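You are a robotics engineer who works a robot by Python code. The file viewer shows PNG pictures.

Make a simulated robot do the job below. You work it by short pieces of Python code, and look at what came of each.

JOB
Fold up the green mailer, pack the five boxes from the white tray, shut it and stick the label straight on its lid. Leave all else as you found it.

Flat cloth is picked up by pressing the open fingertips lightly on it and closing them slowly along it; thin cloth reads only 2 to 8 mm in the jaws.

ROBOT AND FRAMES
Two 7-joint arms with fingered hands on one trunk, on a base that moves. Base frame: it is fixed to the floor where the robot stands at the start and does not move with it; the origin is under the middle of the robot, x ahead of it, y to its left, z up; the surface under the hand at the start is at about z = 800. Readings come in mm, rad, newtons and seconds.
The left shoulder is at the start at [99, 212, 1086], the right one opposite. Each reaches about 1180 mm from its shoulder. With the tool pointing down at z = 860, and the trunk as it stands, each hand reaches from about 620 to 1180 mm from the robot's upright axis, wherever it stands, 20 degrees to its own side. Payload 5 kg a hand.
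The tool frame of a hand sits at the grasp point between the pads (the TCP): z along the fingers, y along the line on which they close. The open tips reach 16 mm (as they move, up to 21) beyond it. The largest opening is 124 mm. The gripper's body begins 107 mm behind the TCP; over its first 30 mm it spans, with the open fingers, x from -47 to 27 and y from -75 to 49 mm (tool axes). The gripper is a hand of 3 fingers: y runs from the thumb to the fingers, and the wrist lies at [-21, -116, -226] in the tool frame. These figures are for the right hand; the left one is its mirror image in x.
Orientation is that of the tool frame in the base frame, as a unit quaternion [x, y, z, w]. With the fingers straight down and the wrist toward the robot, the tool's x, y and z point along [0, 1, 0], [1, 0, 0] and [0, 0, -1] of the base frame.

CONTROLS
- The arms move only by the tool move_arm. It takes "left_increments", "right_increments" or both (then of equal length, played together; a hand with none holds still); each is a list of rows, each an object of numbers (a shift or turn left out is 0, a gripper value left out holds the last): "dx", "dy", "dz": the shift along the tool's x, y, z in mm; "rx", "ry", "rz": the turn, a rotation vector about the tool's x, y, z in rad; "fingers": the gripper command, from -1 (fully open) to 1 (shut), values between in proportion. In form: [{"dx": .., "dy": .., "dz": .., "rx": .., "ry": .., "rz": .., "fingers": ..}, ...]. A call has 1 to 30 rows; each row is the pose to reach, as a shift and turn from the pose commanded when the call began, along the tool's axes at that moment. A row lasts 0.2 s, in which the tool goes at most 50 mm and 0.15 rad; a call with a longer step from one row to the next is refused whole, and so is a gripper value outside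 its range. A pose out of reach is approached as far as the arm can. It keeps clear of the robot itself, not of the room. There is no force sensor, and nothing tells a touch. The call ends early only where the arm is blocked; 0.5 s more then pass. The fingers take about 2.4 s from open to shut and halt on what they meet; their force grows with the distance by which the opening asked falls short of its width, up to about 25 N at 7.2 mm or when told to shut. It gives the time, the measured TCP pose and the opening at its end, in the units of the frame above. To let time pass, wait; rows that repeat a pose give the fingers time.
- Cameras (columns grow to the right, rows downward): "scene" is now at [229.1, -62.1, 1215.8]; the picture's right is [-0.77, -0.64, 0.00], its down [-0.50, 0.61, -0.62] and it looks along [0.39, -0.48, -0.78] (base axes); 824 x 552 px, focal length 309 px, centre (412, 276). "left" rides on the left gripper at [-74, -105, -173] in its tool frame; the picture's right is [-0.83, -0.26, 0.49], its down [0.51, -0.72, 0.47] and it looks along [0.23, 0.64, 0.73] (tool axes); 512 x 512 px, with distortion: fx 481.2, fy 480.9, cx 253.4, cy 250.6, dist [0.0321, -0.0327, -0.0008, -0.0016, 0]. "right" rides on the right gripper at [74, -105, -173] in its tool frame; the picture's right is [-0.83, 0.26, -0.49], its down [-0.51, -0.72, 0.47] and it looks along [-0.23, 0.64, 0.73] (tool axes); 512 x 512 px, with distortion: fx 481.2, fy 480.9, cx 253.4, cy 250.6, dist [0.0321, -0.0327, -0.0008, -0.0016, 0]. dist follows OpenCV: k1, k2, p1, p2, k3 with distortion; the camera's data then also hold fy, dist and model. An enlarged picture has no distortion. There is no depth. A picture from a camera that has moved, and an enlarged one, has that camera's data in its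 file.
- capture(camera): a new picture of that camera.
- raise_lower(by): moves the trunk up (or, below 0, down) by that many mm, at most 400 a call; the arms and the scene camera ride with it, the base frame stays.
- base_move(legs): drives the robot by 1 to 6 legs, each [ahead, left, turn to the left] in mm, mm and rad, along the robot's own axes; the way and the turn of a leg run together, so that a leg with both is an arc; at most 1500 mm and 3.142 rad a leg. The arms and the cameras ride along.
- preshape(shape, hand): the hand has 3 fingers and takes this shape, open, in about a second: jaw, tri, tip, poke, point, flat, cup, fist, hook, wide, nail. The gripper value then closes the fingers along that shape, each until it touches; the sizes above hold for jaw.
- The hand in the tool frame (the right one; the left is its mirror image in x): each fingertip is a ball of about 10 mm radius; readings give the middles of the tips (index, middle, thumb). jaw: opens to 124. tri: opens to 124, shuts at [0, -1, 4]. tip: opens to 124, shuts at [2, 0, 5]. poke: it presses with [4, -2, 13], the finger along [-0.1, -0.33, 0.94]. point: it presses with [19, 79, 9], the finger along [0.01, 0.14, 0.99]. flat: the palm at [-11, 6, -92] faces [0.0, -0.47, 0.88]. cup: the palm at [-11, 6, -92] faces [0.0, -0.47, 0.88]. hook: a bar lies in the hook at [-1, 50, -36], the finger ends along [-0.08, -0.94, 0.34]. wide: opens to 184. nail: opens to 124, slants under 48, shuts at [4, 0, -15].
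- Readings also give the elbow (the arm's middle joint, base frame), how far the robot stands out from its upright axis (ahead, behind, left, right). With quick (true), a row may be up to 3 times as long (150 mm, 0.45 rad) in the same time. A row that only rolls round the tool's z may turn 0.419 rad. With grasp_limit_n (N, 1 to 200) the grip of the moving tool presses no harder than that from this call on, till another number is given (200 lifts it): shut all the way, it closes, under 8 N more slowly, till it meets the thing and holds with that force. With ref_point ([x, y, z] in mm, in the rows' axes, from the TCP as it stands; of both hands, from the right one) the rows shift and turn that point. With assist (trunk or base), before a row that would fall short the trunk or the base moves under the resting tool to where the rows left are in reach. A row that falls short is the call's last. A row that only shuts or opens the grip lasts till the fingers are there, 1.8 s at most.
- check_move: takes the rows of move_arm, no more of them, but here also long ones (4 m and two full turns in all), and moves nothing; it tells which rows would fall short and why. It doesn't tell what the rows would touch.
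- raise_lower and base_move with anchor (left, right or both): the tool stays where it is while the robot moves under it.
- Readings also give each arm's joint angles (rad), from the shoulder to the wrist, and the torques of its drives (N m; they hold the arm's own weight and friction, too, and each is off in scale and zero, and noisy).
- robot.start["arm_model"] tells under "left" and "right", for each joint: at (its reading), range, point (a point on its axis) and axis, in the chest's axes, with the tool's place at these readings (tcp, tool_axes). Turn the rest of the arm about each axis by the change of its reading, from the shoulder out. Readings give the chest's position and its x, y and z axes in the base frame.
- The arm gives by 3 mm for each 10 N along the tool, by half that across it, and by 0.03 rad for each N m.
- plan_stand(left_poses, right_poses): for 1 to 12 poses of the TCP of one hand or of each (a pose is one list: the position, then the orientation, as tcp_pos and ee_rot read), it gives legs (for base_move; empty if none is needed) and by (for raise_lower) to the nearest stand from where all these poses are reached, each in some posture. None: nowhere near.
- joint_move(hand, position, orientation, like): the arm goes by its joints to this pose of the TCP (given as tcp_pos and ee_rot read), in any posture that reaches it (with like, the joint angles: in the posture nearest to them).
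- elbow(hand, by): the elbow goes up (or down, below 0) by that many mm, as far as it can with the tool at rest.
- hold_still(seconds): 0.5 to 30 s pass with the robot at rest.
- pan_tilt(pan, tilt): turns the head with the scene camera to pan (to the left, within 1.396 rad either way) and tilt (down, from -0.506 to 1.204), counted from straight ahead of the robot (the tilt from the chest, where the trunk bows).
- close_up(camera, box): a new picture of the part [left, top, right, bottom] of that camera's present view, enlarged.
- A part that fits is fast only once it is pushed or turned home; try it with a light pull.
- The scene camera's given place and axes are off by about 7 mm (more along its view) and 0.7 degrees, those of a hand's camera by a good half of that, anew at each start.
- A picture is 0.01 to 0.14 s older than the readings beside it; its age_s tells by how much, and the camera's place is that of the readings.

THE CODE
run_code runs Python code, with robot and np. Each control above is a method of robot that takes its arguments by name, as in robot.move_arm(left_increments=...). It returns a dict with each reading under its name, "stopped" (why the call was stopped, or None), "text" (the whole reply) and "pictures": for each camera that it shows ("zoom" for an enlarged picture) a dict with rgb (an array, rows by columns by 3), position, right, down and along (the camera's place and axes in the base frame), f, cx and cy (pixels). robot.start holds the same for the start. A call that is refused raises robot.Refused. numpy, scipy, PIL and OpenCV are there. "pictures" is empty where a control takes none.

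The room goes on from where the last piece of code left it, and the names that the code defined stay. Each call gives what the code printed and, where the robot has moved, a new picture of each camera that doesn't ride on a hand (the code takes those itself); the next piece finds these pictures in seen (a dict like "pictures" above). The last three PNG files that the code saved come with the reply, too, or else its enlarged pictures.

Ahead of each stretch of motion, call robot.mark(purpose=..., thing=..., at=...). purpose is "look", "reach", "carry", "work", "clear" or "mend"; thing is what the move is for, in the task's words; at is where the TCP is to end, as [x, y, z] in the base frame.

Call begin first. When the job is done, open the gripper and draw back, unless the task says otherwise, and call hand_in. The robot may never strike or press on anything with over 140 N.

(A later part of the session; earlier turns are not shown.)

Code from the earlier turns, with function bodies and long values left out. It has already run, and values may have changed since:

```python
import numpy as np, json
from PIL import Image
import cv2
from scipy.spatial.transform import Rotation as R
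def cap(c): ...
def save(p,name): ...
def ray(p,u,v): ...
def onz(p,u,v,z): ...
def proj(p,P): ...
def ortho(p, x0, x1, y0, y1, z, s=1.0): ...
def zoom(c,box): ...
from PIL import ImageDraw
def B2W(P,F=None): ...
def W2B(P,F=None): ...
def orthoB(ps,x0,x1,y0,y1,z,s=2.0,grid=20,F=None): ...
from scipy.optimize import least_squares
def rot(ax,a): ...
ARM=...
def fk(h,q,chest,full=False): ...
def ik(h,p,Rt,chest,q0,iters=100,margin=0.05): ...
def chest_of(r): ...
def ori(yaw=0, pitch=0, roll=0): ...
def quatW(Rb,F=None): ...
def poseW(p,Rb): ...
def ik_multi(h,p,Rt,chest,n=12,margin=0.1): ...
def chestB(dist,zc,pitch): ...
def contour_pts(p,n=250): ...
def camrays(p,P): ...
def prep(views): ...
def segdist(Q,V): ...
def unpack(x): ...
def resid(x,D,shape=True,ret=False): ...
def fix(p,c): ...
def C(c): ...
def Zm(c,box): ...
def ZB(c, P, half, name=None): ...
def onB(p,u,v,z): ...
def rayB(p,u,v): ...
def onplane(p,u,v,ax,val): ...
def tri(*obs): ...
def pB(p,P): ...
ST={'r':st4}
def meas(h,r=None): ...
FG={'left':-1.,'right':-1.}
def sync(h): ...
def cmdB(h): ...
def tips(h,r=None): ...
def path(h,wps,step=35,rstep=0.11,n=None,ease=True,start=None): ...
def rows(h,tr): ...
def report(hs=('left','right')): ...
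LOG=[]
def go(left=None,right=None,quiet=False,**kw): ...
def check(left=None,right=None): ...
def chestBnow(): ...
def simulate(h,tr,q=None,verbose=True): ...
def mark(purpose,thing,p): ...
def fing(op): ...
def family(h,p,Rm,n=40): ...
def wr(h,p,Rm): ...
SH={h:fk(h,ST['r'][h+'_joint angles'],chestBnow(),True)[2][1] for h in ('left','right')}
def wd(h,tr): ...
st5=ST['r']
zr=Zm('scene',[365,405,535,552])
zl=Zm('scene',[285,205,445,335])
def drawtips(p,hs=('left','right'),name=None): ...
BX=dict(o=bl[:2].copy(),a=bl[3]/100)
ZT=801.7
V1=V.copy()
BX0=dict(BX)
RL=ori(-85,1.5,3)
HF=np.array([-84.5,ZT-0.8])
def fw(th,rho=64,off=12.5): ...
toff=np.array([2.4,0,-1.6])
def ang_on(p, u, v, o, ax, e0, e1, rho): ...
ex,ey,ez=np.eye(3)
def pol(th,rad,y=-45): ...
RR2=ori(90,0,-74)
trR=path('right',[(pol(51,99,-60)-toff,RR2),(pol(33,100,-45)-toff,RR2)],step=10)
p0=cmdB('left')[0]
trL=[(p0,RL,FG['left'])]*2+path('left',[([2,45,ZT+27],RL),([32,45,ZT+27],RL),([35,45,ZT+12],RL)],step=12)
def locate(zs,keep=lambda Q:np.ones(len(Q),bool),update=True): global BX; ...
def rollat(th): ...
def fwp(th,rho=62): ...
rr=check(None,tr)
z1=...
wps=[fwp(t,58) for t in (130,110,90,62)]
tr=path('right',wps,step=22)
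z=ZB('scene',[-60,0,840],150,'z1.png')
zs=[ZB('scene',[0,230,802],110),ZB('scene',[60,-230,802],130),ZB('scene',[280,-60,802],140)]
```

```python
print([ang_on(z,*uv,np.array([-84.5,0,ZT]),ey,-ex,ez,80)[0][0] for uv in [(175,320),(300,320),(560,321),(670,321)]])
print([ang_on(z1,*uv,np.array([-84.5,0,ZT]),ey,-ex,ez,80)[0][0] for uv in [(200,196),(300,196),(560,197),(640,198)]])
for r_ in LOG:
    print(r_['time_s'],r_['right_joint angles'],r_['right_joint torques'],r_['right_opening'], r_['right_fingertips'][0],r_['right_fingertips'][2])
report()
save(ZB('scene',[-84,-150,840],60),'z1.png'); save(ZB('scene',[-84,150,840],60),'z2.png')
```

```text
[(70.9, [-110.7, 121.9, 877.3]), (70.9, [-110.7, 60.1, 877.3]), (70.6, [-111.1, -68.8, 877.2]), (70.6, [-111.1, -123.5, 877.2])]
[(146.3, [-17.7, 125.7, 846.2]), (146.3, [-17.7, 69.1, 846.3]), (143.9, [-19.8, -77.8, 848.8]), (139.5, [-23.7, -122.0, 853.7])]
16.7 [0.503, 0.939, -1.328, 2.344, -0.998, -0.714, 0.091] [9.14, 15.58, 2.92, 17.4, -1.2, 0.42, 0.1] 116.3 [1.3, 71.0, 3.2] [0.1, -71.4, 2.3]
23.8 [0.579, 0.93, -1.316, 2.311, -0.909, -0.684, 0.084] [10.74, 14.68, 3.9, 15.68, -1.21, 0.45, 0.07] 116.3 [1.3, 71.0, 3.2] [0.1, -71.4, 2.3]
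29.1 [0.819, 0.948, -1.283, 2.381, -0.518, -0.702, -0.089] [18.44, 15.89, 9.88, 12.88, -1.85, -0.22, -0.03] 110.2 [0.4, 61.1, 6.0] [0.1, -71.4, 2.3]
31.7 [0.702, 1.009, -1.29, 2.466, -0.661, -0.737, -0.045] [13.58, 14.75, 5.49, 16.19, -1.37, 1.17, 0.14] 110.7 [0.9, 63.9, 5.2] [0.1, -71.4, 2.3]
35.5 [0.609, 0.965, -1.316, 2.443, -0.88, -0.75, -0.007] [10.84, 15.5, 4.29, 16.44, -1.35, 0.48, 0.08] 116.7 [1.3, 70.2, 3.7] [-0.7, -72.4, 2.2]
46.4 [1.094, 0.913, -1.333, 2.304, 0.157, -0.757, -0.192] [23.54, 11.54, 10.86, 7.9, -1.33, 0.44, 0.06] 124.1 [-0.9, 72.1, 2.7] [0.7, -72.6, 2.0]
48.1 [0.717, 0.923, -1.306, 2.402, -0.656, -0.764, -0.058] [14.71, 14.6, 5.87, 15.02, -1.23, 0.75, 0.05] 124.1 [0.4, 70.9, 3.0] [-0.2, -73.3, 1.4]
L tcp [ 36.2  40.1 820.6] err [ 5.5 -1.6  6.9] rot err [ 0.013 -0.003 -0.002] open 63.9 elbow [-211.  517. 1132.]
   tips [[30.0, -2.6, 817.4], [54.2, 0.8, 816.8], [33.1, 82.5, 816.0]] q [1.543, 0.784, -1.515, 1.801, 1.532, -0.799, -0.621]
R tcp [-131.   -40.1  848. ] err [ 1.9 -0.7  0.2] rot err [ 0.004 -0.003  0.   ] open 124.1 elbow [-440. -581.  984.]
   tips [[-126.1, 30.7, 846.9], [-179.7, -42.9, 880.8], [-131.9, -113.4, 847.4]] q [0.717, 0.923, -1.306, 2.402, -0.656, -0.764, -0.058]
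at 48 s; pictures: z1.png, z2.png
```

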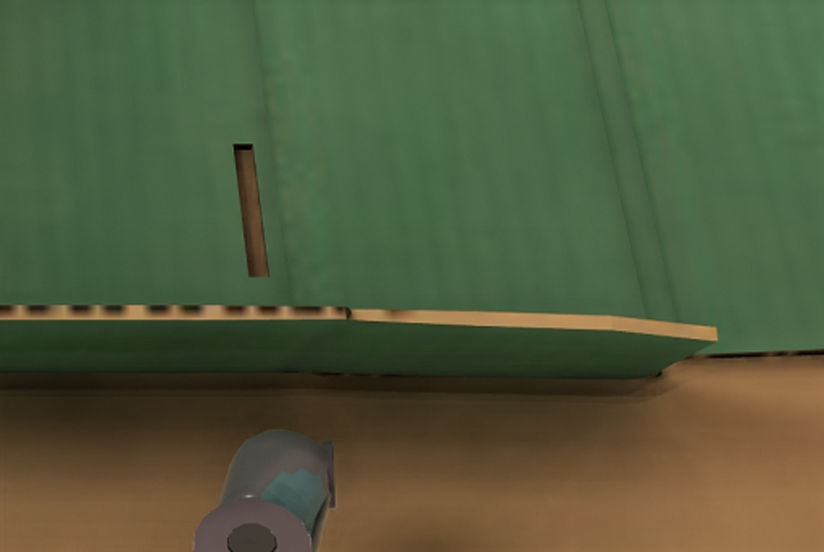

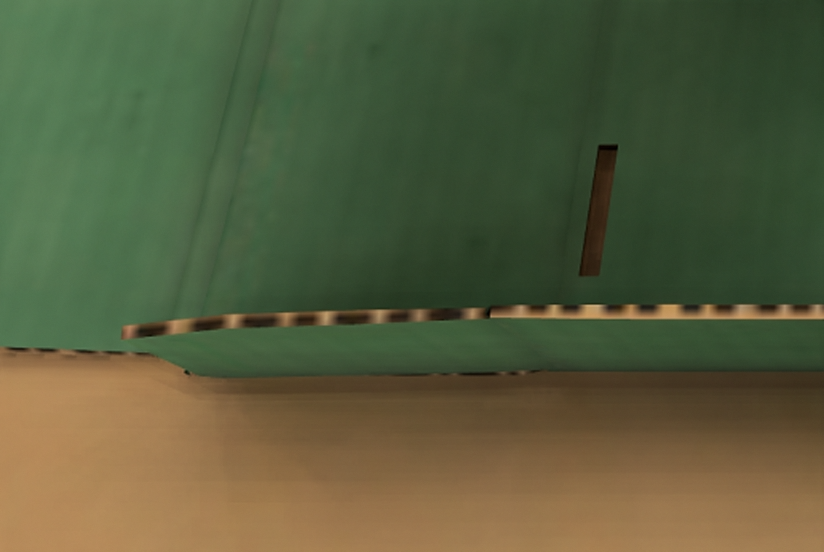

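```python
def totool(p,u,v,r,h,xt):
    o,d=ray(p,u,v); P=np.array(r[h+'_tcp_pos']); Rm=R.from_quat(r[h+'_ee_rot']).as_matrix()
    o=Rm.T@(o-P); d=Rm.T@d; return (o+d*(xt-o[0])/d[0]).round(0)
zr_=fix(zr['raw'],'scene')
for n,(u,v,xt) in dict(itip=(195,97,1),idip=(203,125,-8),ipip=(216,187,-7),mmcp=(243,282,-16),mpip=(256,135,-27),mdip=(329,141,-25),mtip=(346,192,-13),ttip=(468,99,0),tip_=(463,135,-10),tmcp=(446,216,-10),tbase=(436,300,0),
   p1=(262,255,-30),p2=(325,250,-25),p3=(400,300,-25),p4=(540,325,-25),p5=(555,370,-20),p6=(245,345,-25),p7=(465,485,-21),f1=(590,385,-21),f2=(490,520,-21),f3=(655,470,-21),w=(700,560,-21),nailtip=(492,84,0),nailb=(492,110,0)).items(): print(n,totool(zr_,u,v,st5,'right',xt))
zl_=fix(zl['raw'],'scene')
for n,(u,v,xt) in dict(idip=(605,495,-18),ipip=(614,463,-18),imcp=(582,392,-9),mpip=(643,413,6),tip_=(397,483,-10),tmcp=(385,425,0),cam=(172,395,-80),wr=(198,182,-20)).items(): print('L',n,totool(zl_,u,v,st5,'left',xt))
```

```text
itip [ 1. 71.  4.]
idip [ -8.  65. -19.]
ipip [ -7.  57. -50.]
mmcp [-16.  43. -99.]
mpip [-27.  38. -37.]
mdip [-25.   3. -39.]
mtip [-13.  -4. -56.]
ttip [  0. -71.   3.]
tip_ [-10. -64. -24.]
tmcp [-10. -50. -65.]
tbase [  0. -42. -96.]
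p1 [-30.  35. -96.]
p2 [-25.   7. -90.]
p3 [ -25.  -24. -111.]
p4 [ -25.  -81. -120.]
p5 [ -20.  -84. -134.]
p6 [ -25.   41. -129.]
p7 [ -21.  -42. -174.]
f1 [ -21.  -97. -140.]
f2 [ -21.  -50. -185.]
f3 [ -21. -115. -169.]
w [ -21. -123. -196.]
nailtip [  0. -85.  12.]
nailb [  0. -83.  -3.]
L idip [-18.  51.  -7.]
L ipip [-18.  56. -36.]
L imcp [ -9.  41. -83.]
L mpip [  6.  72. -42.]
L tip_ [-10. -52. -19.]
L tmcp [  0. -53. -54.]
L cam [ -80. -110. -193.]
L wr [ -20.  -98. -239.]
at 48 s; pictures: none, as the robot has not moved
```

```python
t=tips('right')
def toolview(p,h,xt,y0,y1,z0,z1,s=8):
    P,Rm=meas(h); ys=np.arange(y1,y0,-1/s); zs_=np.arange(z1,z0,-1/s); Zg,Yg=np.meshgrid(zs_,ys,indexing='ij')
    W=B2W(P+np.stack([np.full(Yg.size,xt),Yg.ravel(),Zg.ravel()],-1)@Rm.T); uv=proj(p,W).astype(np.float32)
    im=Image.fromarray(cv2.remap(p['rgb'],uv[:,0].reshape(Yg.shape),uv[:,1].reshape(Yg.shape),cv2.INTER_CUBIC)); d=ImageDraw.Draw(im)
    for y in np.arange(np.ceil(y0/10)*10,y1,10):
        d.text(((y1-y)*s-8,2),str(int(y)),fill=(255,255,0))
        for zz in np.arange(np.ceil(z0/10)*10,z1,10):
            d.ellipse([(y1-y)*s-1,(z1-zz)*s-1,(y1-y)*s+1,(z1-zz)*s+1],fill=(255,255,0)); d.text((2,(z1-zz)*s-5),str(int(zz)),fill=(255,255,0))
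    return im
zz=ZB('scene',t[2],45); toolview(zz,'right',0,-100,-30,-60,25).save('z1.png')
zz=ZB('scene',t[0],45); toolview(zz,'right',0,25,95,-60,25).save('z2.png')
print(ST['r']['right_fingertips']); P,Rm=meas('right'); print(Rm.T@(W2B(zz['position'])-P))
```

```text
[[0.4, 70.9, 3.0], [-13.7, -4.2, -57.0], [-0.2, -73.3, 1.4]]
[-446.66114232   24.16303206 -459.90999687]
at 48 s; pictures: z1.png, z2.png
```

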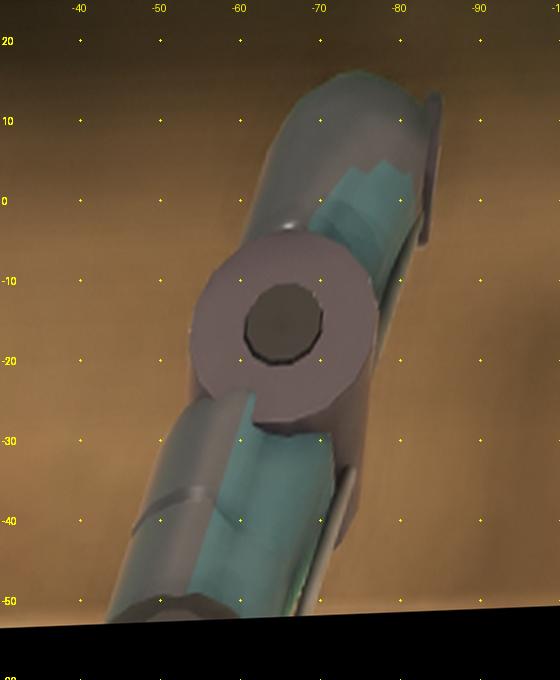

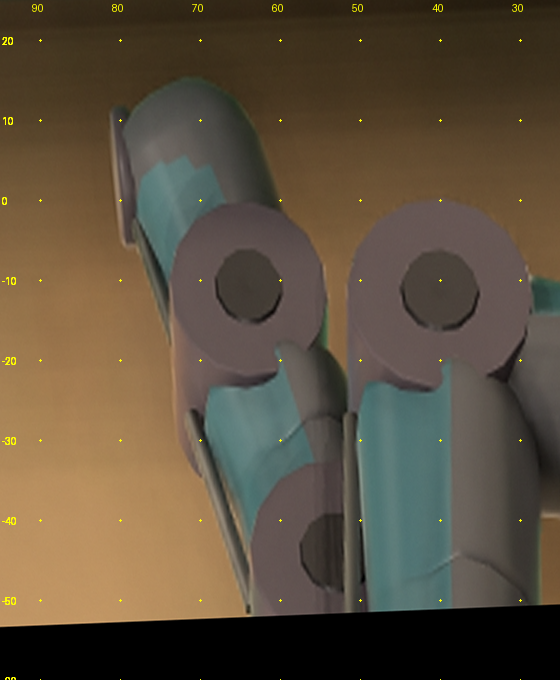

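```python
ZM=801.0   # mid-plane of the board
def Tm(Rm=np.eye(3),t=(0,0,0)):
    T=np.eye(4); T[:3,:3]=Rm; T[:3,3]=t; return T
def hinge(pt,ax,deg):
    Rm=rot(ax,np.radians(deg)); pt=np.array(pt,float); return Tm(Rm,pt-Rm@pt)
A0=dict(F=70.7,B=0,FR=0,FL=0,BR=0,BL=0,SR=0,SL=0,IR=0,IL=0,lid=0,WR=0,WL=0,T=0)
ANG=dict(A0)
def panelT(A):
    T={'base':Tm(t=(0,0,ZM))}
    T['F']=T['base']@hinge([-84.5,0,0],ey,A['F']); T['B']=T['base']@hinge([84.5,0,0],-ey,A['B'])
    T['lid']=T['B']@hinge([166,0,0],-ey,A['lid']); T['T']=T['lid']@hinge([332.5,0,0],-ey,A['T'])
    for n,s in (('L',1),('R',-1)):
        T['F'+n]=T['F']@hinge([0,s*125,0],s*ex,A['F'+n]); T['B'+n]=T['B']@hinge([0,s*125.5,0],s*ex,A['B'+n])
        T['S'+n]=T['base']@hinge([0,s*128.5,0],s*ex,A['S'+n]); T['s'+n]=T['S'+n]@hinge([0,s*209.5,0],s*ex,A['I'+n]/2)
        T['I'+n]=T['s'+n]@hinge([0,s*216,0],s*ex,A['I'+n]/2); T['W'+n]=T['lid']@hinge([0,s*117.8,0],s*ex,A['W'+n])
    return T
POLY={'base':[(-84.5,-128.5),(84.5,-128.5),(84.5,128.5),(-84.5,128.5)],'F':[(-164.5,-125),(-84.5,-125),(-84.5,125),(-164.5,125)],'B':[(84.5,-125.5),(166,-125.5),(166,125.5),(84.5,125.5)],
 'lid':[(166,-117.8),(332.5,-117.8),(332.5,117.8),(166,117.8)],'T':[(332.5,-112.5),(390,-112.5),(402,-105),(406,-90),(406,90),(402,105),(390,112.5),(332.5,112.5)]}
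for n,s in (('L',1),('R',-1)):
    m=lambda L:[(x_,s*y_) for x_,y_ in L]
    POLY['F'+n]=m([(-162.6,125),(-158.7,179),(-147,205),(-90,205),(-87,202),(-87,125)]); POLY['B'+n]=m([(164,125.5),(160,179.5),(148,205),(90.5,205),(87.5,202),(87.5,125.5)])
    POLY['S'+n]=m([(-85.3,128.5),(85.3,128.5),(85.3,209.5),(-85.3,209.5)]); POLY['s'+n]=m([(-81.5,209.5),(81.5,209.5),(81.5,216),(-81.5,216)])
    POLY['I'+n]=m([(-81.5,216),(81.5,216),(78.3,295.4),(-78.3,295.4)]); POLY['W'+n]=m([(168,117.8),(172.8,134.5),(184.2,151.2),(205.4,169.5),(237.7,189),(299,189),(324.2,117.8)])
def PW(A,name,x_,y_,z_=0): return (panelT(A)[name]@np.array([x_,y_,z_,1.]))[:3]
def polydist(P,poly):
    V_=np.array(poly,float); Vn=np.roll(V_,-1,0); E=Vn-V_
    t=np.clip(((P[:,None,:2]-V_)*E).sum(-1)/(E*E).sum(-1),0,1); d=np.linalg.norm(P[:,None,:2]-(V_+t[...,None]*E),axis=-1).min(1)
    cr=E[:,0]*(P[:,None,1]-V_[:,1])-E[:,1]*(P[:,None,0]-V_[:,0]); ins=(cr>=0).all(1)|(cr<=0).all(1)
    return np.hypot(np.where(ins,0,d),P[:,2])-1.5
BODY=[('palm',(-17,36,-112),(-20,-60,-148),22),('palm',(5,36,-112),(2,-60,-145),22),('flange',(-21,-68,-160),(-21,-90,-192),36),('wrist',(-21,-116,-226),(-21,-116,-226),54),
      ('cam',(79,-115,-186),(79,-115,-186),24),('cam',(10,-85,-185),(79,-115,-186),8),('tbase',(0,-38,-108),(0,-46,-80),19)]
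FJ={'nail':{124:dict(i=[(9,42,-97),(5,56,-52),(3,65,-21),(1,71,3)],m=[(-16,43,-99),(-15,40,-37),(-14,4,-39),(-13,-4,-55)],t=[(0,-40,-100),(0,-50,-62),(0,-64,-25),(0,-71,2)])},
    'jaw':{124:dict(i=[(9,42,-97),(9,56,-52),(9,65,-21),(9,71,4)],m=[(-16,43,-99),(-16,66,-52),(-16,70,-20),(-16,72,5)],t=[(0,-40,-100),(0,-50,-62),(0,-64,-25),(0,-72,2)]),
           64:dict(i=[(9,42,-97),(9,56,-46),(9,51,-17),(9,42,5)],m=[(-16,43,-99),(-16,68,-48),(-16,57,-17),(-16,42,5)],t=[(0,-40,-100),(0,-53,-58),(0,-52,-22),(0,-42,3)]),
           0:dict(i=[(9,42,-97),(9,40,-40),(9,26,-14),(8,10,5)],m=[(-16,43,-99),(-16,48,-40),(-16,28,-12),(-16,10,5)],t=[(0,-40,-100),(0,-42,-52),(0,-27,-18),(0,-11,4)])}}
def fjoints(shape,op):
    Dd=FJ[shape]; ks=sorted(Dd); op=np.clip(op,ks[0],ks[-1])
    return {f:np.array([[np.interp(op,ks,[Dd[k][f][j][c] for k in ks]) for c in range(3)] for j in range(4)]) for f in 'imt'}
def spheres(h,shape,op):
    caps=list(BODY); J=fjoints(shape,op)
    for f in 'imt':
        for j in range(3): caps.append((f+str(j),J[f][j],J[f][j+1],(13 if f=='t' else 11.5) if j==0 else 11.5 if j==1 else 10))
    P=[];Rr=[];Nn=[]
    for n,a,b,rr in caps:
        a=np.array(a,float);b=np.array(b,float);k=max(1,int(np.linalg.norm(b-a)/8)+1)
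        for t in np.linspace(0,1,k+1): P.append(a+t*(b-a));Rr.append(rr);Nn.append(n)
    P=np.array(P)
    if h=='left': P[:,0]*=-1
    return P,np.array(Rr),np.array(Nn)
SHAPE={'left':'jaw','right':'nail'}
def hand_pts(h,p,Rm,f,shape=None):
    P,Rr,Nn=spheres(h,shape or SHAPE[h],(1-f)*62); return p+P@Rm.T,Rr,Nn
def clear(h,p,Rm,f,A,shape=None,other=None,lim=8,skip=()):
    P,Rr,Nn=hand_pts(h,p,Rm,f,shape); T=panelT(A); out={}
    def add(k,d):
        for n in np.unique(Nn[d<lim]):
            if (n,k) in skip or n in skip: continue
            out[f'{n}-{k}']=round(float(d[Nn==n].min()))
    for k in POLY:
        Q=(P-T[k][:3,3])@T[k][:3,:3]; add(k,polydist(Q,POLY[k])-Rr)
    add('table',np.hypot(np.maximum(P[:,2]-799.5,0),np.maximum(-153-P[:,0],0))-Rr)
    Q=W2B(B2W(P),BX0); add('tray',np.linalg.norm(np.maximum(np.maximum(np.array([-85,-590,790])-Q,Q-np.array([275,-312,822])),0),axis=1)-Rr)
    if other is not None:
        oh='left' if h=='right' else 'right'; P2,R2,N2=hand_pts(oh,*other); add('hand',(np.linalg.norm(P[:,None]-P2,axis=-1)-R2).min(1)-Rr-10)
    return out
def overlay(p,A,name=None,hands=(),only=None):
    im=Image.fromarray(p['rgb']); d=ImageDraw.Draw(im); T=panelT(A)
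    for k,poly in POLY.items():
        if only and k not in only: continue
        P=np.array([(T[k]@np.array([x_,y_,0,1.]))[:3] for x_,y_ in poly+poly[:1]]); P=np.vstack([np.linspace(P[i],P[i+1],6) for i in range(len(P)-1)])
        ok=(B2W(P)-p['position'])@p['along']>30; uv=pB(p,P)
        for i in range(len(P)-1):
            if ok[i] and ok[i+1] and np.abs(uv[i:i+2]).max()<1500: d.line([tuple(uv[i]),tuple(uv[i+1])],fill=(255,255,0))
    for h in hands:
        P,Rr,Nn=hand_pts(h,*meas(h),FG[h]); uv=pB(p,P); dist=(B2W(P)-p['position'])@p['along']
        for (u,v),rr in zip(uv[::2],(Rr*p['f']/dist)[::2]): d.ellipse([u-rr,v-rr,u+rr,v+rr],outline=(255,80,80))
    if name: im.save(name)
    return im
def updSH():
    for h in SH: SH[h]=fk(h,ST['r'][h+'_joint angles'],chestBnow(),True)[2][1]
updSH()
overlay(ZB('scene',[-40,0,850],260),ANG,'z1.png',('left','right'))
def held(h): return (*cmdB(h),FG[h])
TH=np.array([0,-71.5,2.])
plan=[]
for phi,yaw,pit,rol in [(-12,90,8,-62),(15,92,15,-52),(45,95,22,-40),(75,98,25,-28),(105,98,25,-20),(125,95,25,-15),(142,92,25,-12)]:
    A=dict(ANG,FR=max(phi,0)); rho=62-max(phi,0)/142*14
    c=PW(dict(ANG,FR=phi),'FR',-84.5-56,-125-rho,-12.5); Rm=ori(yaw,pit,rol); p_=c-Rm@TH; plan.append((p_,Rm))
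    print(phi,c.round(0),p_.round(0),wd('right',[(p_,Rm,0)]),clear('right',p_,Rm,-1,A,other=held('left')))
```

```text
-12 [-127. -183.  846.] [-128. -112.  856.] [392] {'i2-F': 7}
15 [-100. -187.  855.] [-104. -118.  875.] [407] {'i2-F': 4, 't2-FR': 1}
45 [ -73. -175.  864.] [ -80. -109.  893.] [445] {'t2-FR': 1}
75 [ -56. -151.  870.] [-66. -88. 902.] [489] {'t1-FR': 7, 't2-FR': 1}
105 [ -53. -124.  871.] [-62. -60. 903.] [510] {'t1-FR': 7, 't2-FR': 1}
125 [ -58. -107.  870.] [-64. -43. 902.] [515] {'t1-FR': 7, 't2-FR': 1}
142 [-66. -95. 867.] [-68. -31. 899.] [512] {'t1-FR': 7, 't2-FR': 1}
at 48 s; pictures: z1.png
```

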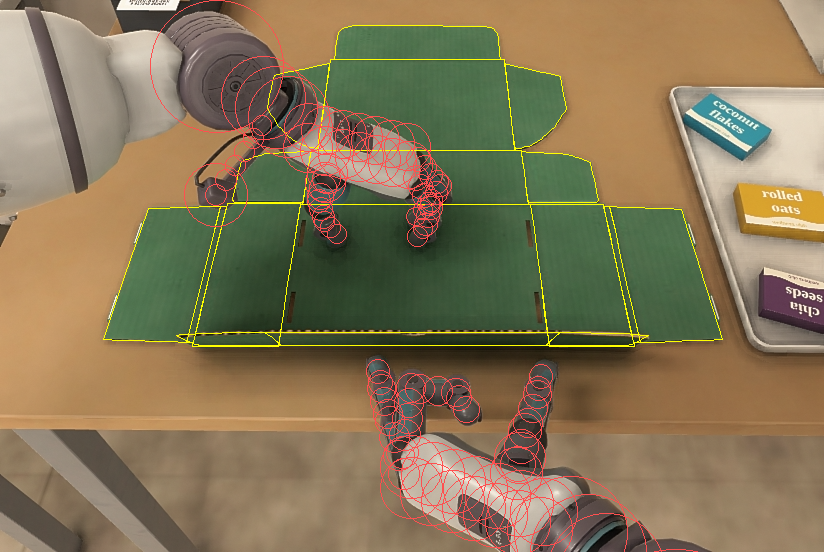

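```python
plan=[]
for phi,yaw,pit,rol in [(-14,90,8,-62),(15,92,15,-52),(45,95,22,-40),(75,98,27,-28),(105,98,28,-20),(125,95,28,-16),(142,92,28,-14),(154,92,28,-14)]:
    A=dict(ANG,FR=min(max(phi,0),146)); rho=64-max(phi,0)/142*12
    c=PW(dict(ANG,FR=phi),'FR',-84.5-47,-125-rho,-12.5); Rm=ori(yaw,pit,rol); p_=c-Rm@TH; plan.append((p_,Rm))
    print(phi,c.round(0),p_.round(0),wd('right',[(p_,Rm,0)]),clear('right',p_,Rm,-1,A,other=held('left')))
tr=path('right',plan,step=16)
rr=check(None,tr)
if 'every row' in rr['text']:
    mark('work','right front ear of the green mailer',plan[-1][0])
    go(None,tr)
    z=ZB('scene',[-60,-100,840],110); overlay(z,dict(ANG,FR=146),'z1.png'); save(C('right'),'r.png'); save(C('left'),'l.png')
```

```text
-14 [-126. -184.  836.] [-128. -113.  847.] [400] {}
15 [ -96. -189.  847.] [-100. -120.  866.] [415] {'i1-F': 6, 'i2-F': -1, 't2-FR': 1}
45 [ -68. -176.  857.] [ -75. -111.  885.] [454] {'t1-FR': 7, 't2-FR': 1}
75 [ -51. -152.  863.] [-60. -90. 897.] [502] {'t1-FR': 6, 't2-FR': 1}
105 [ -47. -123.  864.] [-56. -61. 899.] [525] {'t1-FR': 6, 't2-FR': 1}
125 [ -52. -105.  862.] [-58. -43. 897.] [525] {'t1-FR': 6, 't2-FR': 1}
142 [-61. -92. 859.] [-63. -30. 894.] [517] {'t1-FR': 5, 't2-FR': 1}
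154 [-68. -85. 856.] [-71. -22. 892.] [511] {'t1-FR': -2, 't2-FR': -6}
check 18 every row is in reach
right fingertips at the last pose, as now bent (base frame): [[395.0, -273.0, 923.0], [365.0, -363.0, 942.0], [357.0, -395.0, 856.0]]
R tcp [-69.3 -23.2 892.2] err [ 1.7 -0.7  0.5] rot err [-0.002 -0.004  0.001] open 114.8 elbow [-245. -590. 1252.]
   tips [[-71.4, 40.8, 922.7], [-68.9, -54.4, 942.0], [-66.3, -82.7, 857.9]] q [1.939, 0.944, -2.135, 2.119, 0.175, 0.134, 0.745]
at 55 s; pictures: scene, z1.png, r.png, l.png
```

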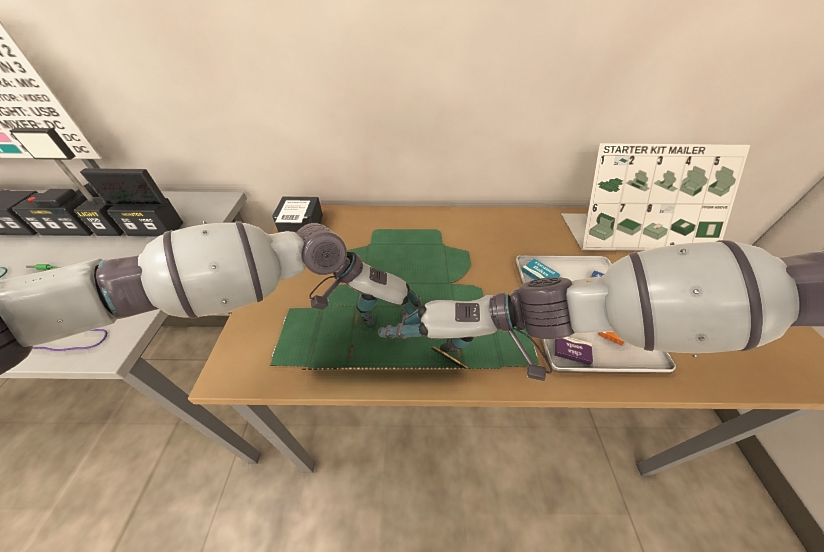

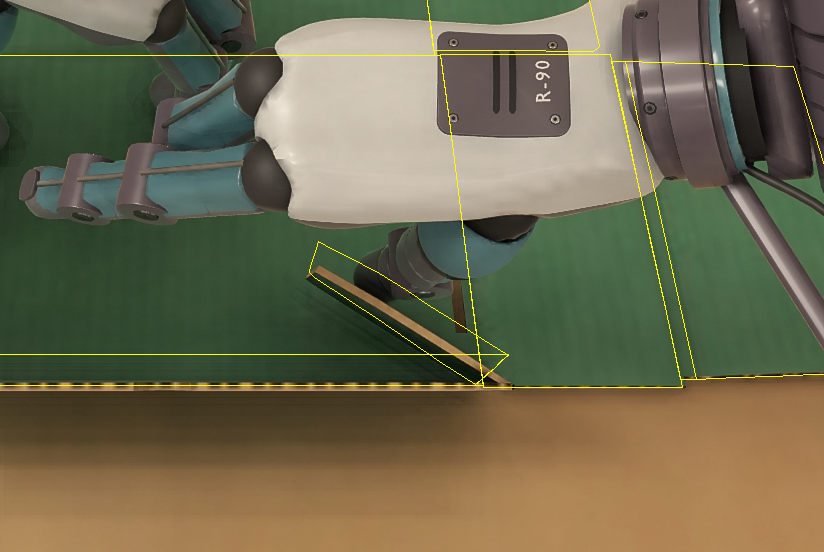

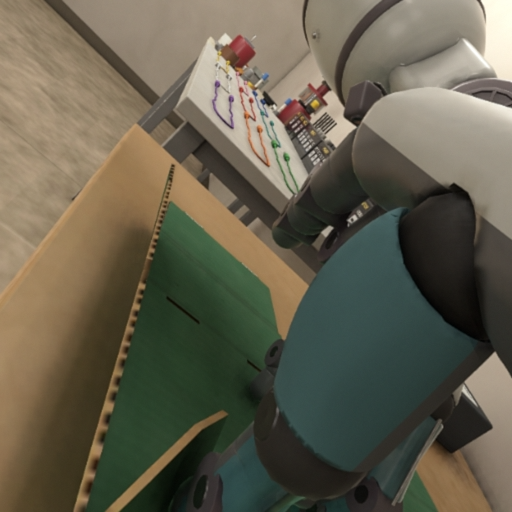

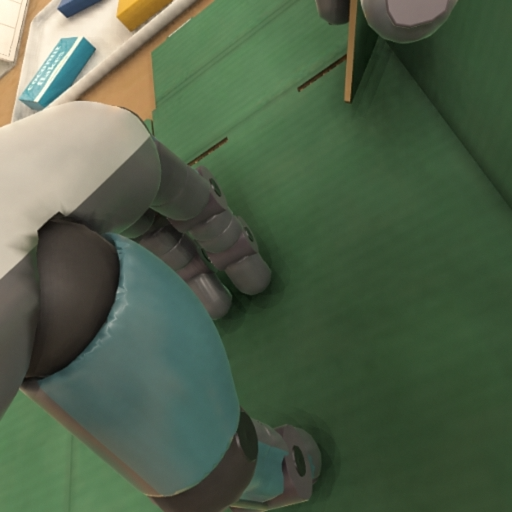

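```python
plan=[]
for phi,hh,rol in [(125,48,-14),(98,56,-14),(72,74,-12)]:
    c=PW(dict(ANG,FR=phi),'FR',-84.5-hh,-125-55,-13); Rm=ori(92,27,rol); plan.append((c-Rm@TH,Rm))
Rs=ori(90,20,0)
plan+=[([0,-150,915],ori(90,24,-6),fing(95)),([122,-198,850],Rs,fing(36))]
ANG['FR']=71
tr=path('right',plan,step=25)
for p_,Rm,f in tr: print(p_.round(0),clear('right',p_,Rm,-1,ANG,other=held('left')))
rr=check(None,tr)
if 'every row' in rr['text']:
    mark('reach','right back ear of the green mailer',plan[-1][0])
    go(None,tr)
    print(ST['r']['right_fingertips'])
    z=ZB('scene',[-60,-100,840],110); overlay(z,ANG,'z1.png'); save(C('right'),'r.png')
    zz=ZB('scene',[122,-205,850],75); drawtips(zz,name='z2.png')
```

```text
[-60. -31. 894.] {}
[-53. -52. 901.] {}
[-55. -75. 911.] {'t1-FR': 3, 't2-FR': -7}
[-66. -94. 921.] {'t2-FR': 2}
[ -55. -113.  920.] {}
[ -32. -130.  918.] {}
[  -8. -146.  916.] {}
[  13. -157.  912.] {}
[  33. -168.  906.] {}
[  54. -178.  896.] {}
[  75. -186.  883.] {}
[  97. -193.  869.] {}
[ 114. -197.  856.] {}
[ 122. -198.  850.] {}
check 14 every row is in reach
right fingertips at the last pose, as now bent (base frame): [[523.0, -499.0, 872.0], [506.0, -589.0, 903.0], [480.0, -621.0, 825.0]]
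R tcp [ 124.3 -198.7  850.8] err [ 2.3 -0.7  0.8] rot err [ 0.004 -0.004 -0.002] open 39.9 elbow [-197. -543. 1262.]
   tips [[120.2, -176.4, 874.0], [136.8, -222.4, 901.4], [122.7, -233.3, 855.4]] q [1.976, 0.796, -2.18, 1.372, -0.145, 0.853, 1.241]
[[4.1, 29.0, -14.0], [-12.7, -4.7, -55.6], [1.5, -30.8, -16.3]]
at 61 s; pictures: scene, z1.png, r.png, z2.png
```

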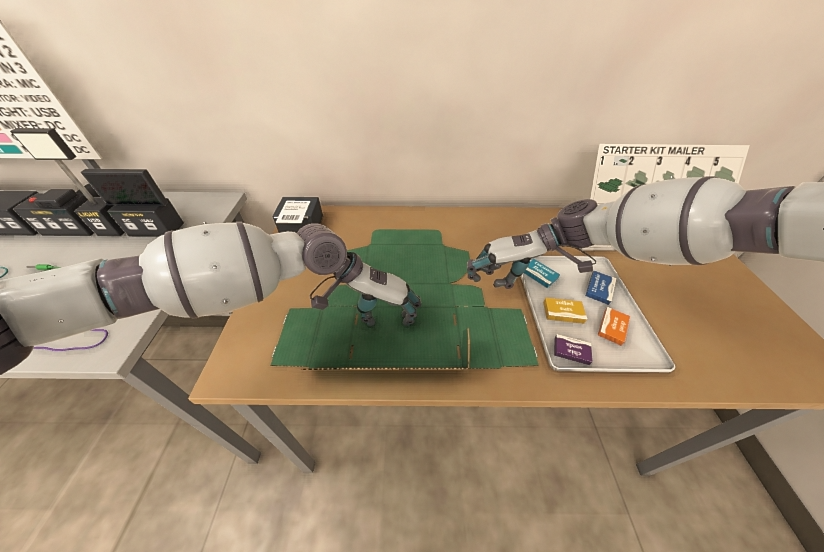

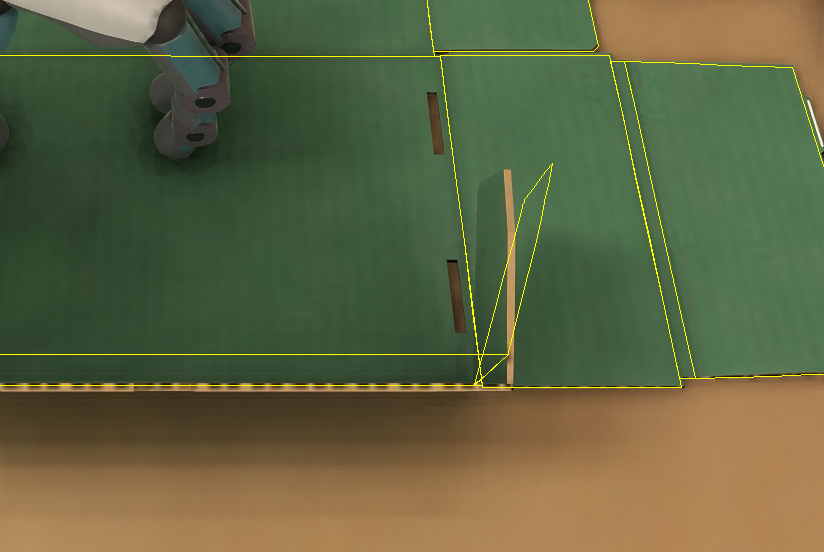

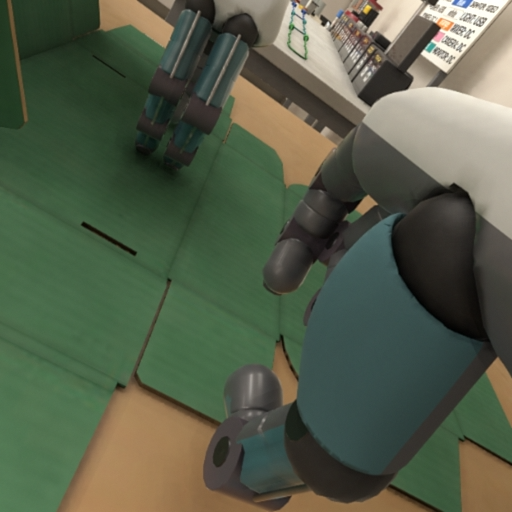

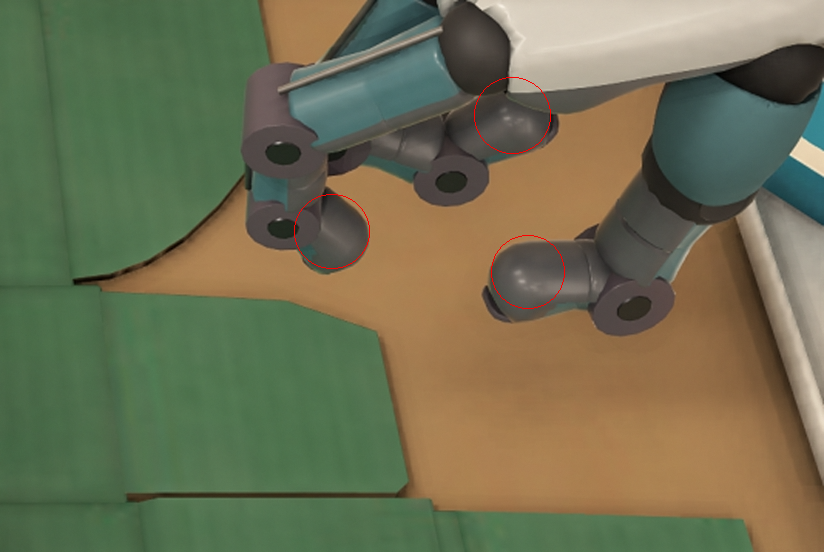

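```python
r_=ST['r']
for n,(u,v,xt) in dict(ip=(632,308,12.5),ip10=(632,308,11),tip=(528,275,1.5),nail_near=(507,321,7),nail_mid=(488,300,1.5),nail_far=(486,287,-3),idip=(282,228,14),ipip=(283,153,17),itip=(331,234,4),mdip=(451,181,-3)).items(): print(n,totool(zz,u,v,r_,'right',xt))
z2=ZB('scene',tips('right')[2],32); drawtips(z2,name='z1.png')
z3=Zm('right',[180,340,340,512]); drawtips(z3,hs=('right',),name='z2.png')
z4=Zm('right',[235,215,335,315]); drawtips(z4,hs=('right',),name='z3.png')
```

```text
ip [ 12. -57. -23.]
ip10 [ 11. -58. -22.]
tip [  2. -32. -15.]
nail_near [  7. -32.  -2.]
nail_mid [  2. -27.  -3.]
nail_far [ -3. -27.  -3.]
idip [ 14.  48. -19.]
ipip [ 17.  64. -47.]
itip [  4.  29. -13.]
mdip [ -3.   4. -36.]
at 61 s; pictures: z1.png, z2.png, z3.png
```

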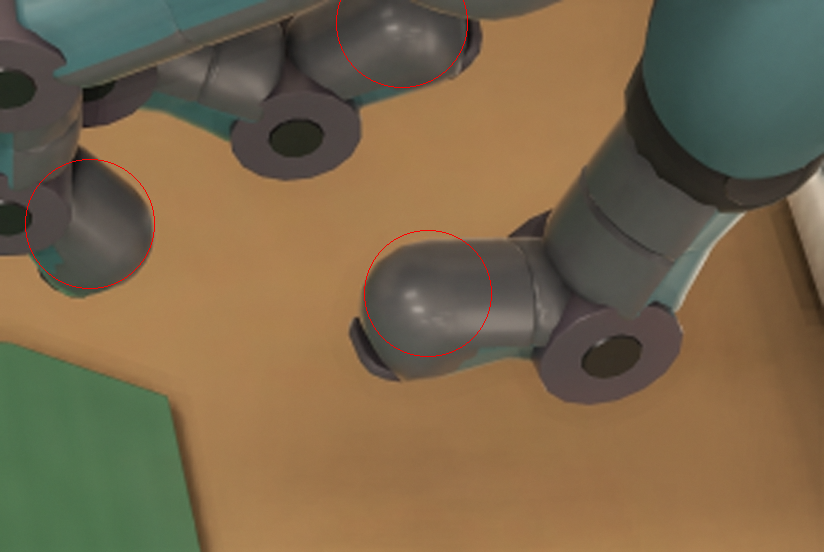

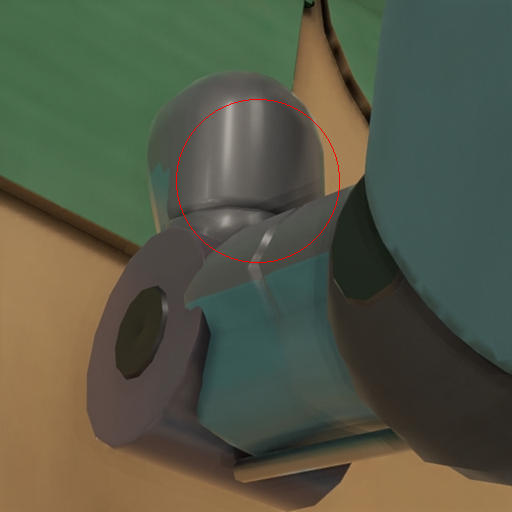

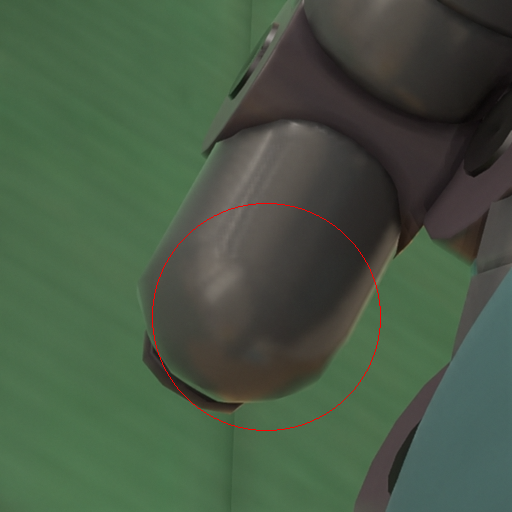

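```python
FJ['nail'][40]=dict(i=[(9,42,-97),(6,64,-47),(4,48,-19),(4,29,-14)],m=FJ['nail'][124]['m'],t=[(0,-40,-100),(0,-58,-60),(1,-57,-23),(1.5,-31,-16)])
locate([ZB('scene',[0,230,802],110),ZB('scene',[30,-230,802],100),ZB('scene',[300,60,802],140)],lambda Q:Q[:,0]>-40)
Rs=ori(90,9,0); NAIL=np.array([1.5,-27,-3.])
def nailpose(x_,y_,z_,Rm): return (np.array([x_,y_,z_])-Rm@NAIL,Rm)
mark('reach','right back ear of the green mailer',nailpose(120,-213,798,Rs)[0])
tr=path('right',[nailpose(118,-214,808,Rs)],step=14,ease=False)+[(*nailpose(118,-213,z_,Rs),FG['right']) for z_ in (802,799,797.5)]
go(None,tr); print(ST['r']['right_fingertips'],ST['r']['right_joint torques'])
p_,Rm=meas('right'); print('nail',p_+Rm@NAIL)
z2=ZB('scene',[120,-200,805],40); save(z2,'z1.png')
z3=Zm('right',[150,300,350,512]); save(z3,'z2.png')
```

```text
shift [ 0.  -0.1] turn 0.03 med 0.25 896 | from start [4.6 3. ] 0.43
R tcp [ 120.5 -184.8  799.2] err [1.  1.1 0.4] rot err [ 0.005  0.001 -0.004] open 35.7 elbow [-172. -516. 1260.]
   tips [[116.9, -159.8, 818.0], [133.6, -197.5, 855.2], [117.8, -217.1, 810.8]] q [1.951, 0.728, -2.19, 1.384, -0.375, 0.733, 1.429]
[[3.7, 27.7, -14.5], [-13.1, -3.5, -57.3], [2.5, -30.0, -16.7]] [42.49, 1.92, 12.36, -0.11, 0.76, 0.35, 0.02]
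nail [ 118.85047383 -211.88539478  797.80081826]
at 63 s; pictures: scene, z1.png, z2.png
```

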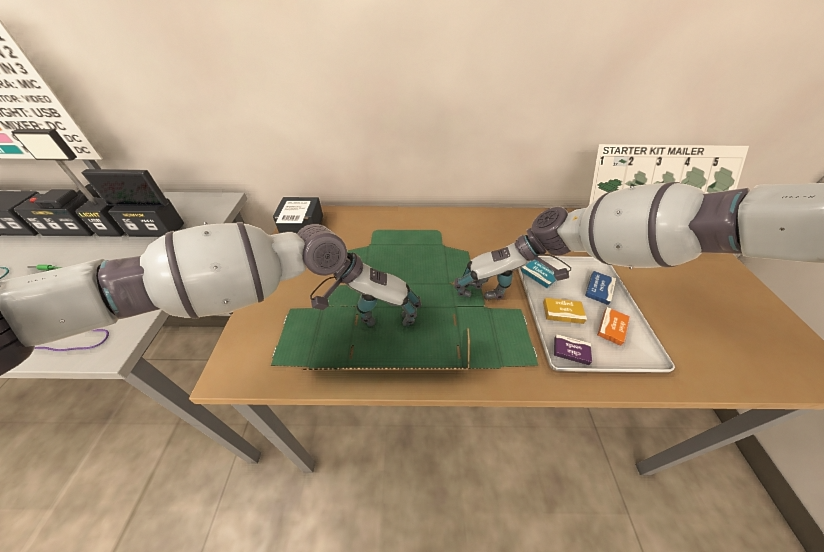

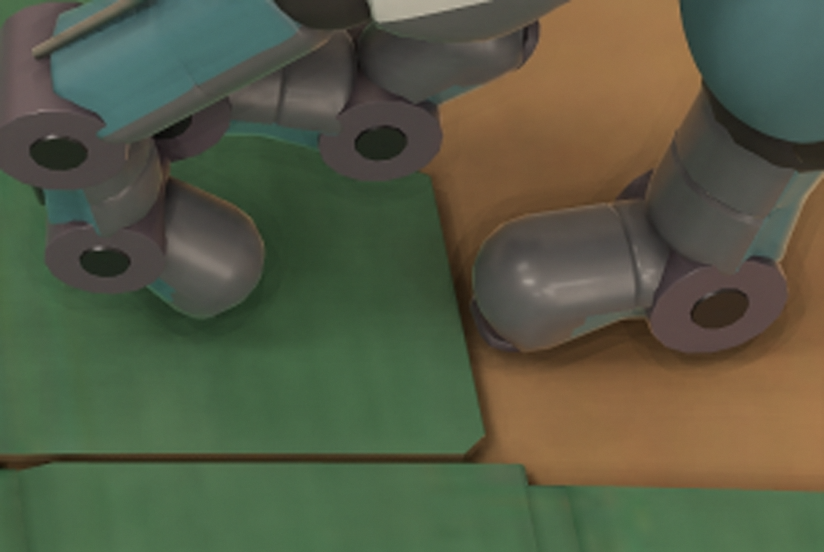

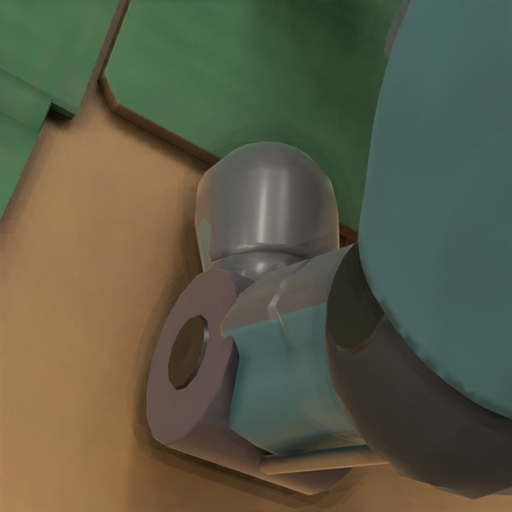

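```python
for r_ in LOG[-3:]: print(r_['right_joint angles'],r_['right_joint torques'])
def jac(h,r_):
    pp,RR,pts,axs=fk(h,r_[h+'_joint angles'],chestBnow(),True); return np.cross(axs,pp-pts)/1000,axs,pts,pp,RR
print(jac('right',LOG[-1])[0].round(2))
# gravity model fitted from free-air readings
def gfeat(h,r_):
    ch=chest_of(r_); A=ARM[h]; q=r_[h+'_joint angles']; Rm=ch[1].copy(); Rs_=[];axs=[]
    for i in range(7):
        axs.append(Rm@A['ax'][i]); Rm=Rm@rot(A['ax'][i],q[i]-A['at'][i]); Rs_.append(Rm.copy())
    Fm=np.zeros((7,21))
    for j in range(7):
        for l in range(j,7): Fm[j,3*l:3*l+3]=np.cross(ez,axs[j])@Rs_[l]
    return Fm
pr_=C('right'); print(tri((z2,484,335),(z3,250,200)))
save(ZB('left',[120,-205,805],50),'z1.png')
```

```text
[1.939, 0.944, -2.135, 2.119, 0.175, 0.134, 0.745] [30.3, 1.67, 12.93, 5.98, 0.14, 1.43, 0.13]
[1.976, 0.796, -2.18, 1.372, -0.145, 0.853, 1.241] [41.3, 1.2, 12.9, -0.66, 1.0, 0.76, 0.11]
[1.951, 0.728, -2.19, 1.384, -0.375, 0.733, 1.429] [42.49, 1.92, 12.36, -0.11, 0.76, 0.35, 0.02]
[[ 0.49 -0.    0.67]
 [ 0.03 -0.68 -0.  ]
 [ 0.33  0.35  0.47]
 [-0.46  0.42  0.01]
 [-0.01  0.15  0.11]
 [-0.25  0.01  0.04]
 [-0.04  0.01  0.02]]
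(array([ 116.8, -208.6,  800.6]), [2.1, 2.1])
at 63 s; pictures: z1.png
```

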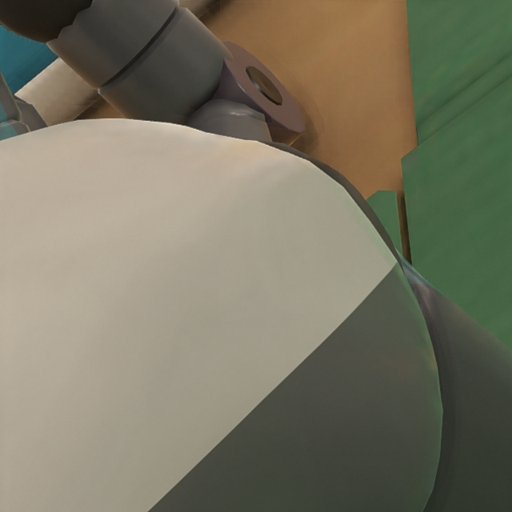

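```python
go(None,[(*nailpose(118,-212.5,795,Rs),FG['right'])]); print(ST['r']['right_fingertips'],ST['r']['right_joint torques'])
```

```text
R tcp [ 120.6 -185.4  798.2] err [1.1 0.  1.9] rot err [ 0.005  0.001 -0.004] open 35.7 elbow [-174. -514. 1256.]
   tips [[117.0, -160.4, 817.0], [133.7, -198.1, 854.2], [117.2, -215.8, 809.9]] q [1.948, 0.728, -2.19, 1.381, -0.375, 0.733, 1.428]
[[3.7, 27.7, -14.5], [-13.1, -3.5, -57.3], [3.2, -28.2, -16.5]] [40.79, 0.85, 11.46, 0.3, 0.61, 0.34, 0.07]
at 63 s; pictures: scene
```

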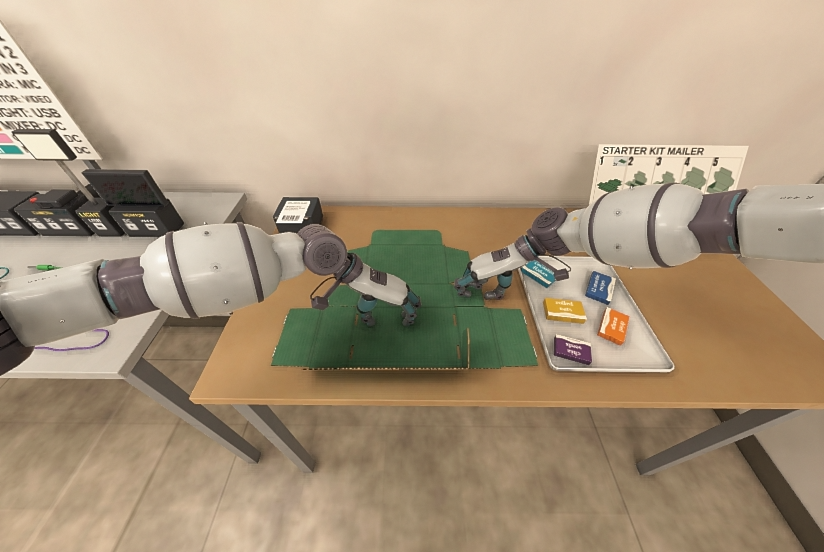

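```python
mark('work','right back ear of the green mailer',nailpose(118,-201,795.5,Rs)[0])
go(None,[(*nailpose(118,y_,795.5,Rs),FG['right']) for y_ in (-209,-205,-201.5)]); print(ST['r']['right_fingertips'],ST['r']['right_joint torques'])
z2=ZB('scene',[120,-200,805],40); overlay(z2,ANG,'z1.png')
z3=Zm('right',[150,300,350,512]); save(z3,'z2.png')
```

```text
R tcp [ 122.3 -178.   799.1] err [ 2.8 -3.6  2.3] rot err [-0.006 -0.005 -0.005] open 37.0 elbow [-168. -508. 1259.]
   tips [[118.6, -152.8, 817.6], [135.0, -190.2, 855.3], [119.3, -211.3, 810.7]] q [1.957, 0.714, -2.197, 1.388, -0.384, 0.716, 1.445]
[[3.7, 27.7, -14.5], [-13.1, -3.5, -57.3], [2.8, -31.2, -16.5]] [38.54, -4.01, 11.82, 3.18, 1.32, 0.44, 0.12]
at 64 s; pictures: scene, z1.png, z2.png
```

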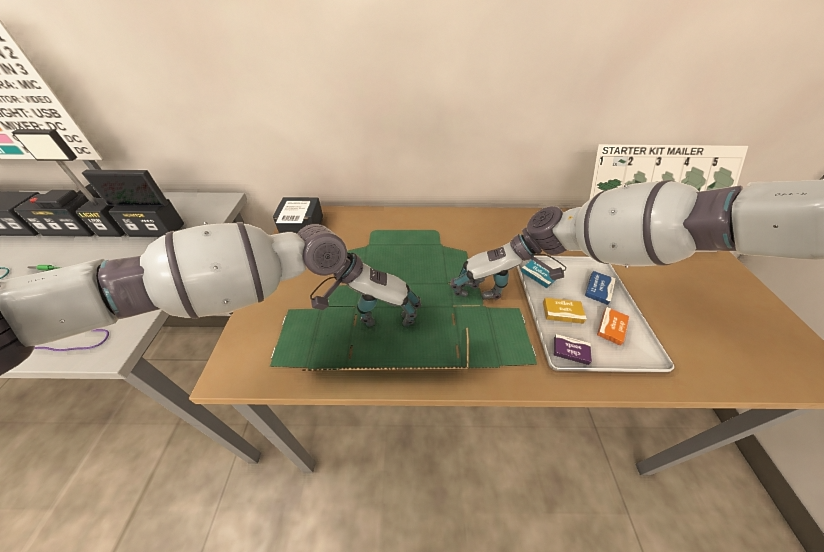

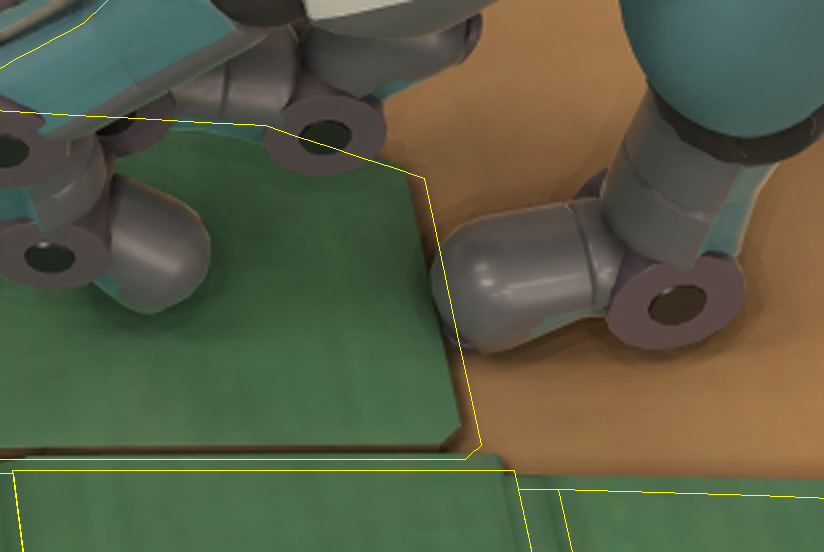

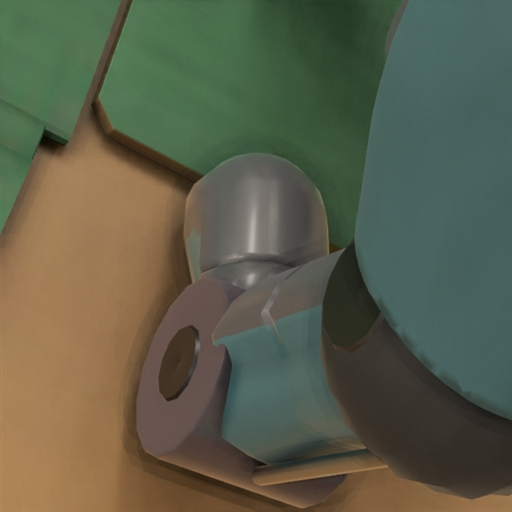

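```python
def earR(phi,rad,x_=118,hy=-124.0):
    t=np.radians(phi); return (x_,hy-rad*np.cos(t),798.5+rad*np.sin(t))
wps=[nailpose(*earR(phi,78.0),Rs) for phi in (4,10,18,28,39,50)]
mark('work','right back ear of the green mailer',wps[-1][0])
go(None,[(*w,FG['right']) for w in wps]); print(ST['r']['right_fingertips'],ST['r']['right_joint torques'])
z2=ZB('scene',[120,-170,830],70); overlay(z2,dict(ANG,BR=50),'z1.png')
save(C('right'),'r.png')
```

```text
R tcp [ 120.4 -149.5  860.5] err [ 0.9 -2.5  1. ] rot err [-0.004 -0.005 -0.003] open 36.2 elbow [-167. -510. 1300.]
   tips [[116.7, -124.3, 879.0], [133.2, -161.7, 916.7], [118.7, -178.5, 873.8]] q [2.065, 0.712, -2.218, 1.48, -0.403, 0.698, 1.55]
[[3.7, 27.7, -14.5], [-13.1, -3.5, -57.3], [1.6, -26.7, -17.6]] [39.6, -2.74, 12.44, 1.03, 1.1, 0.66, 0.11]
at 66 s; pictures: scene, z1.png, r.png
```

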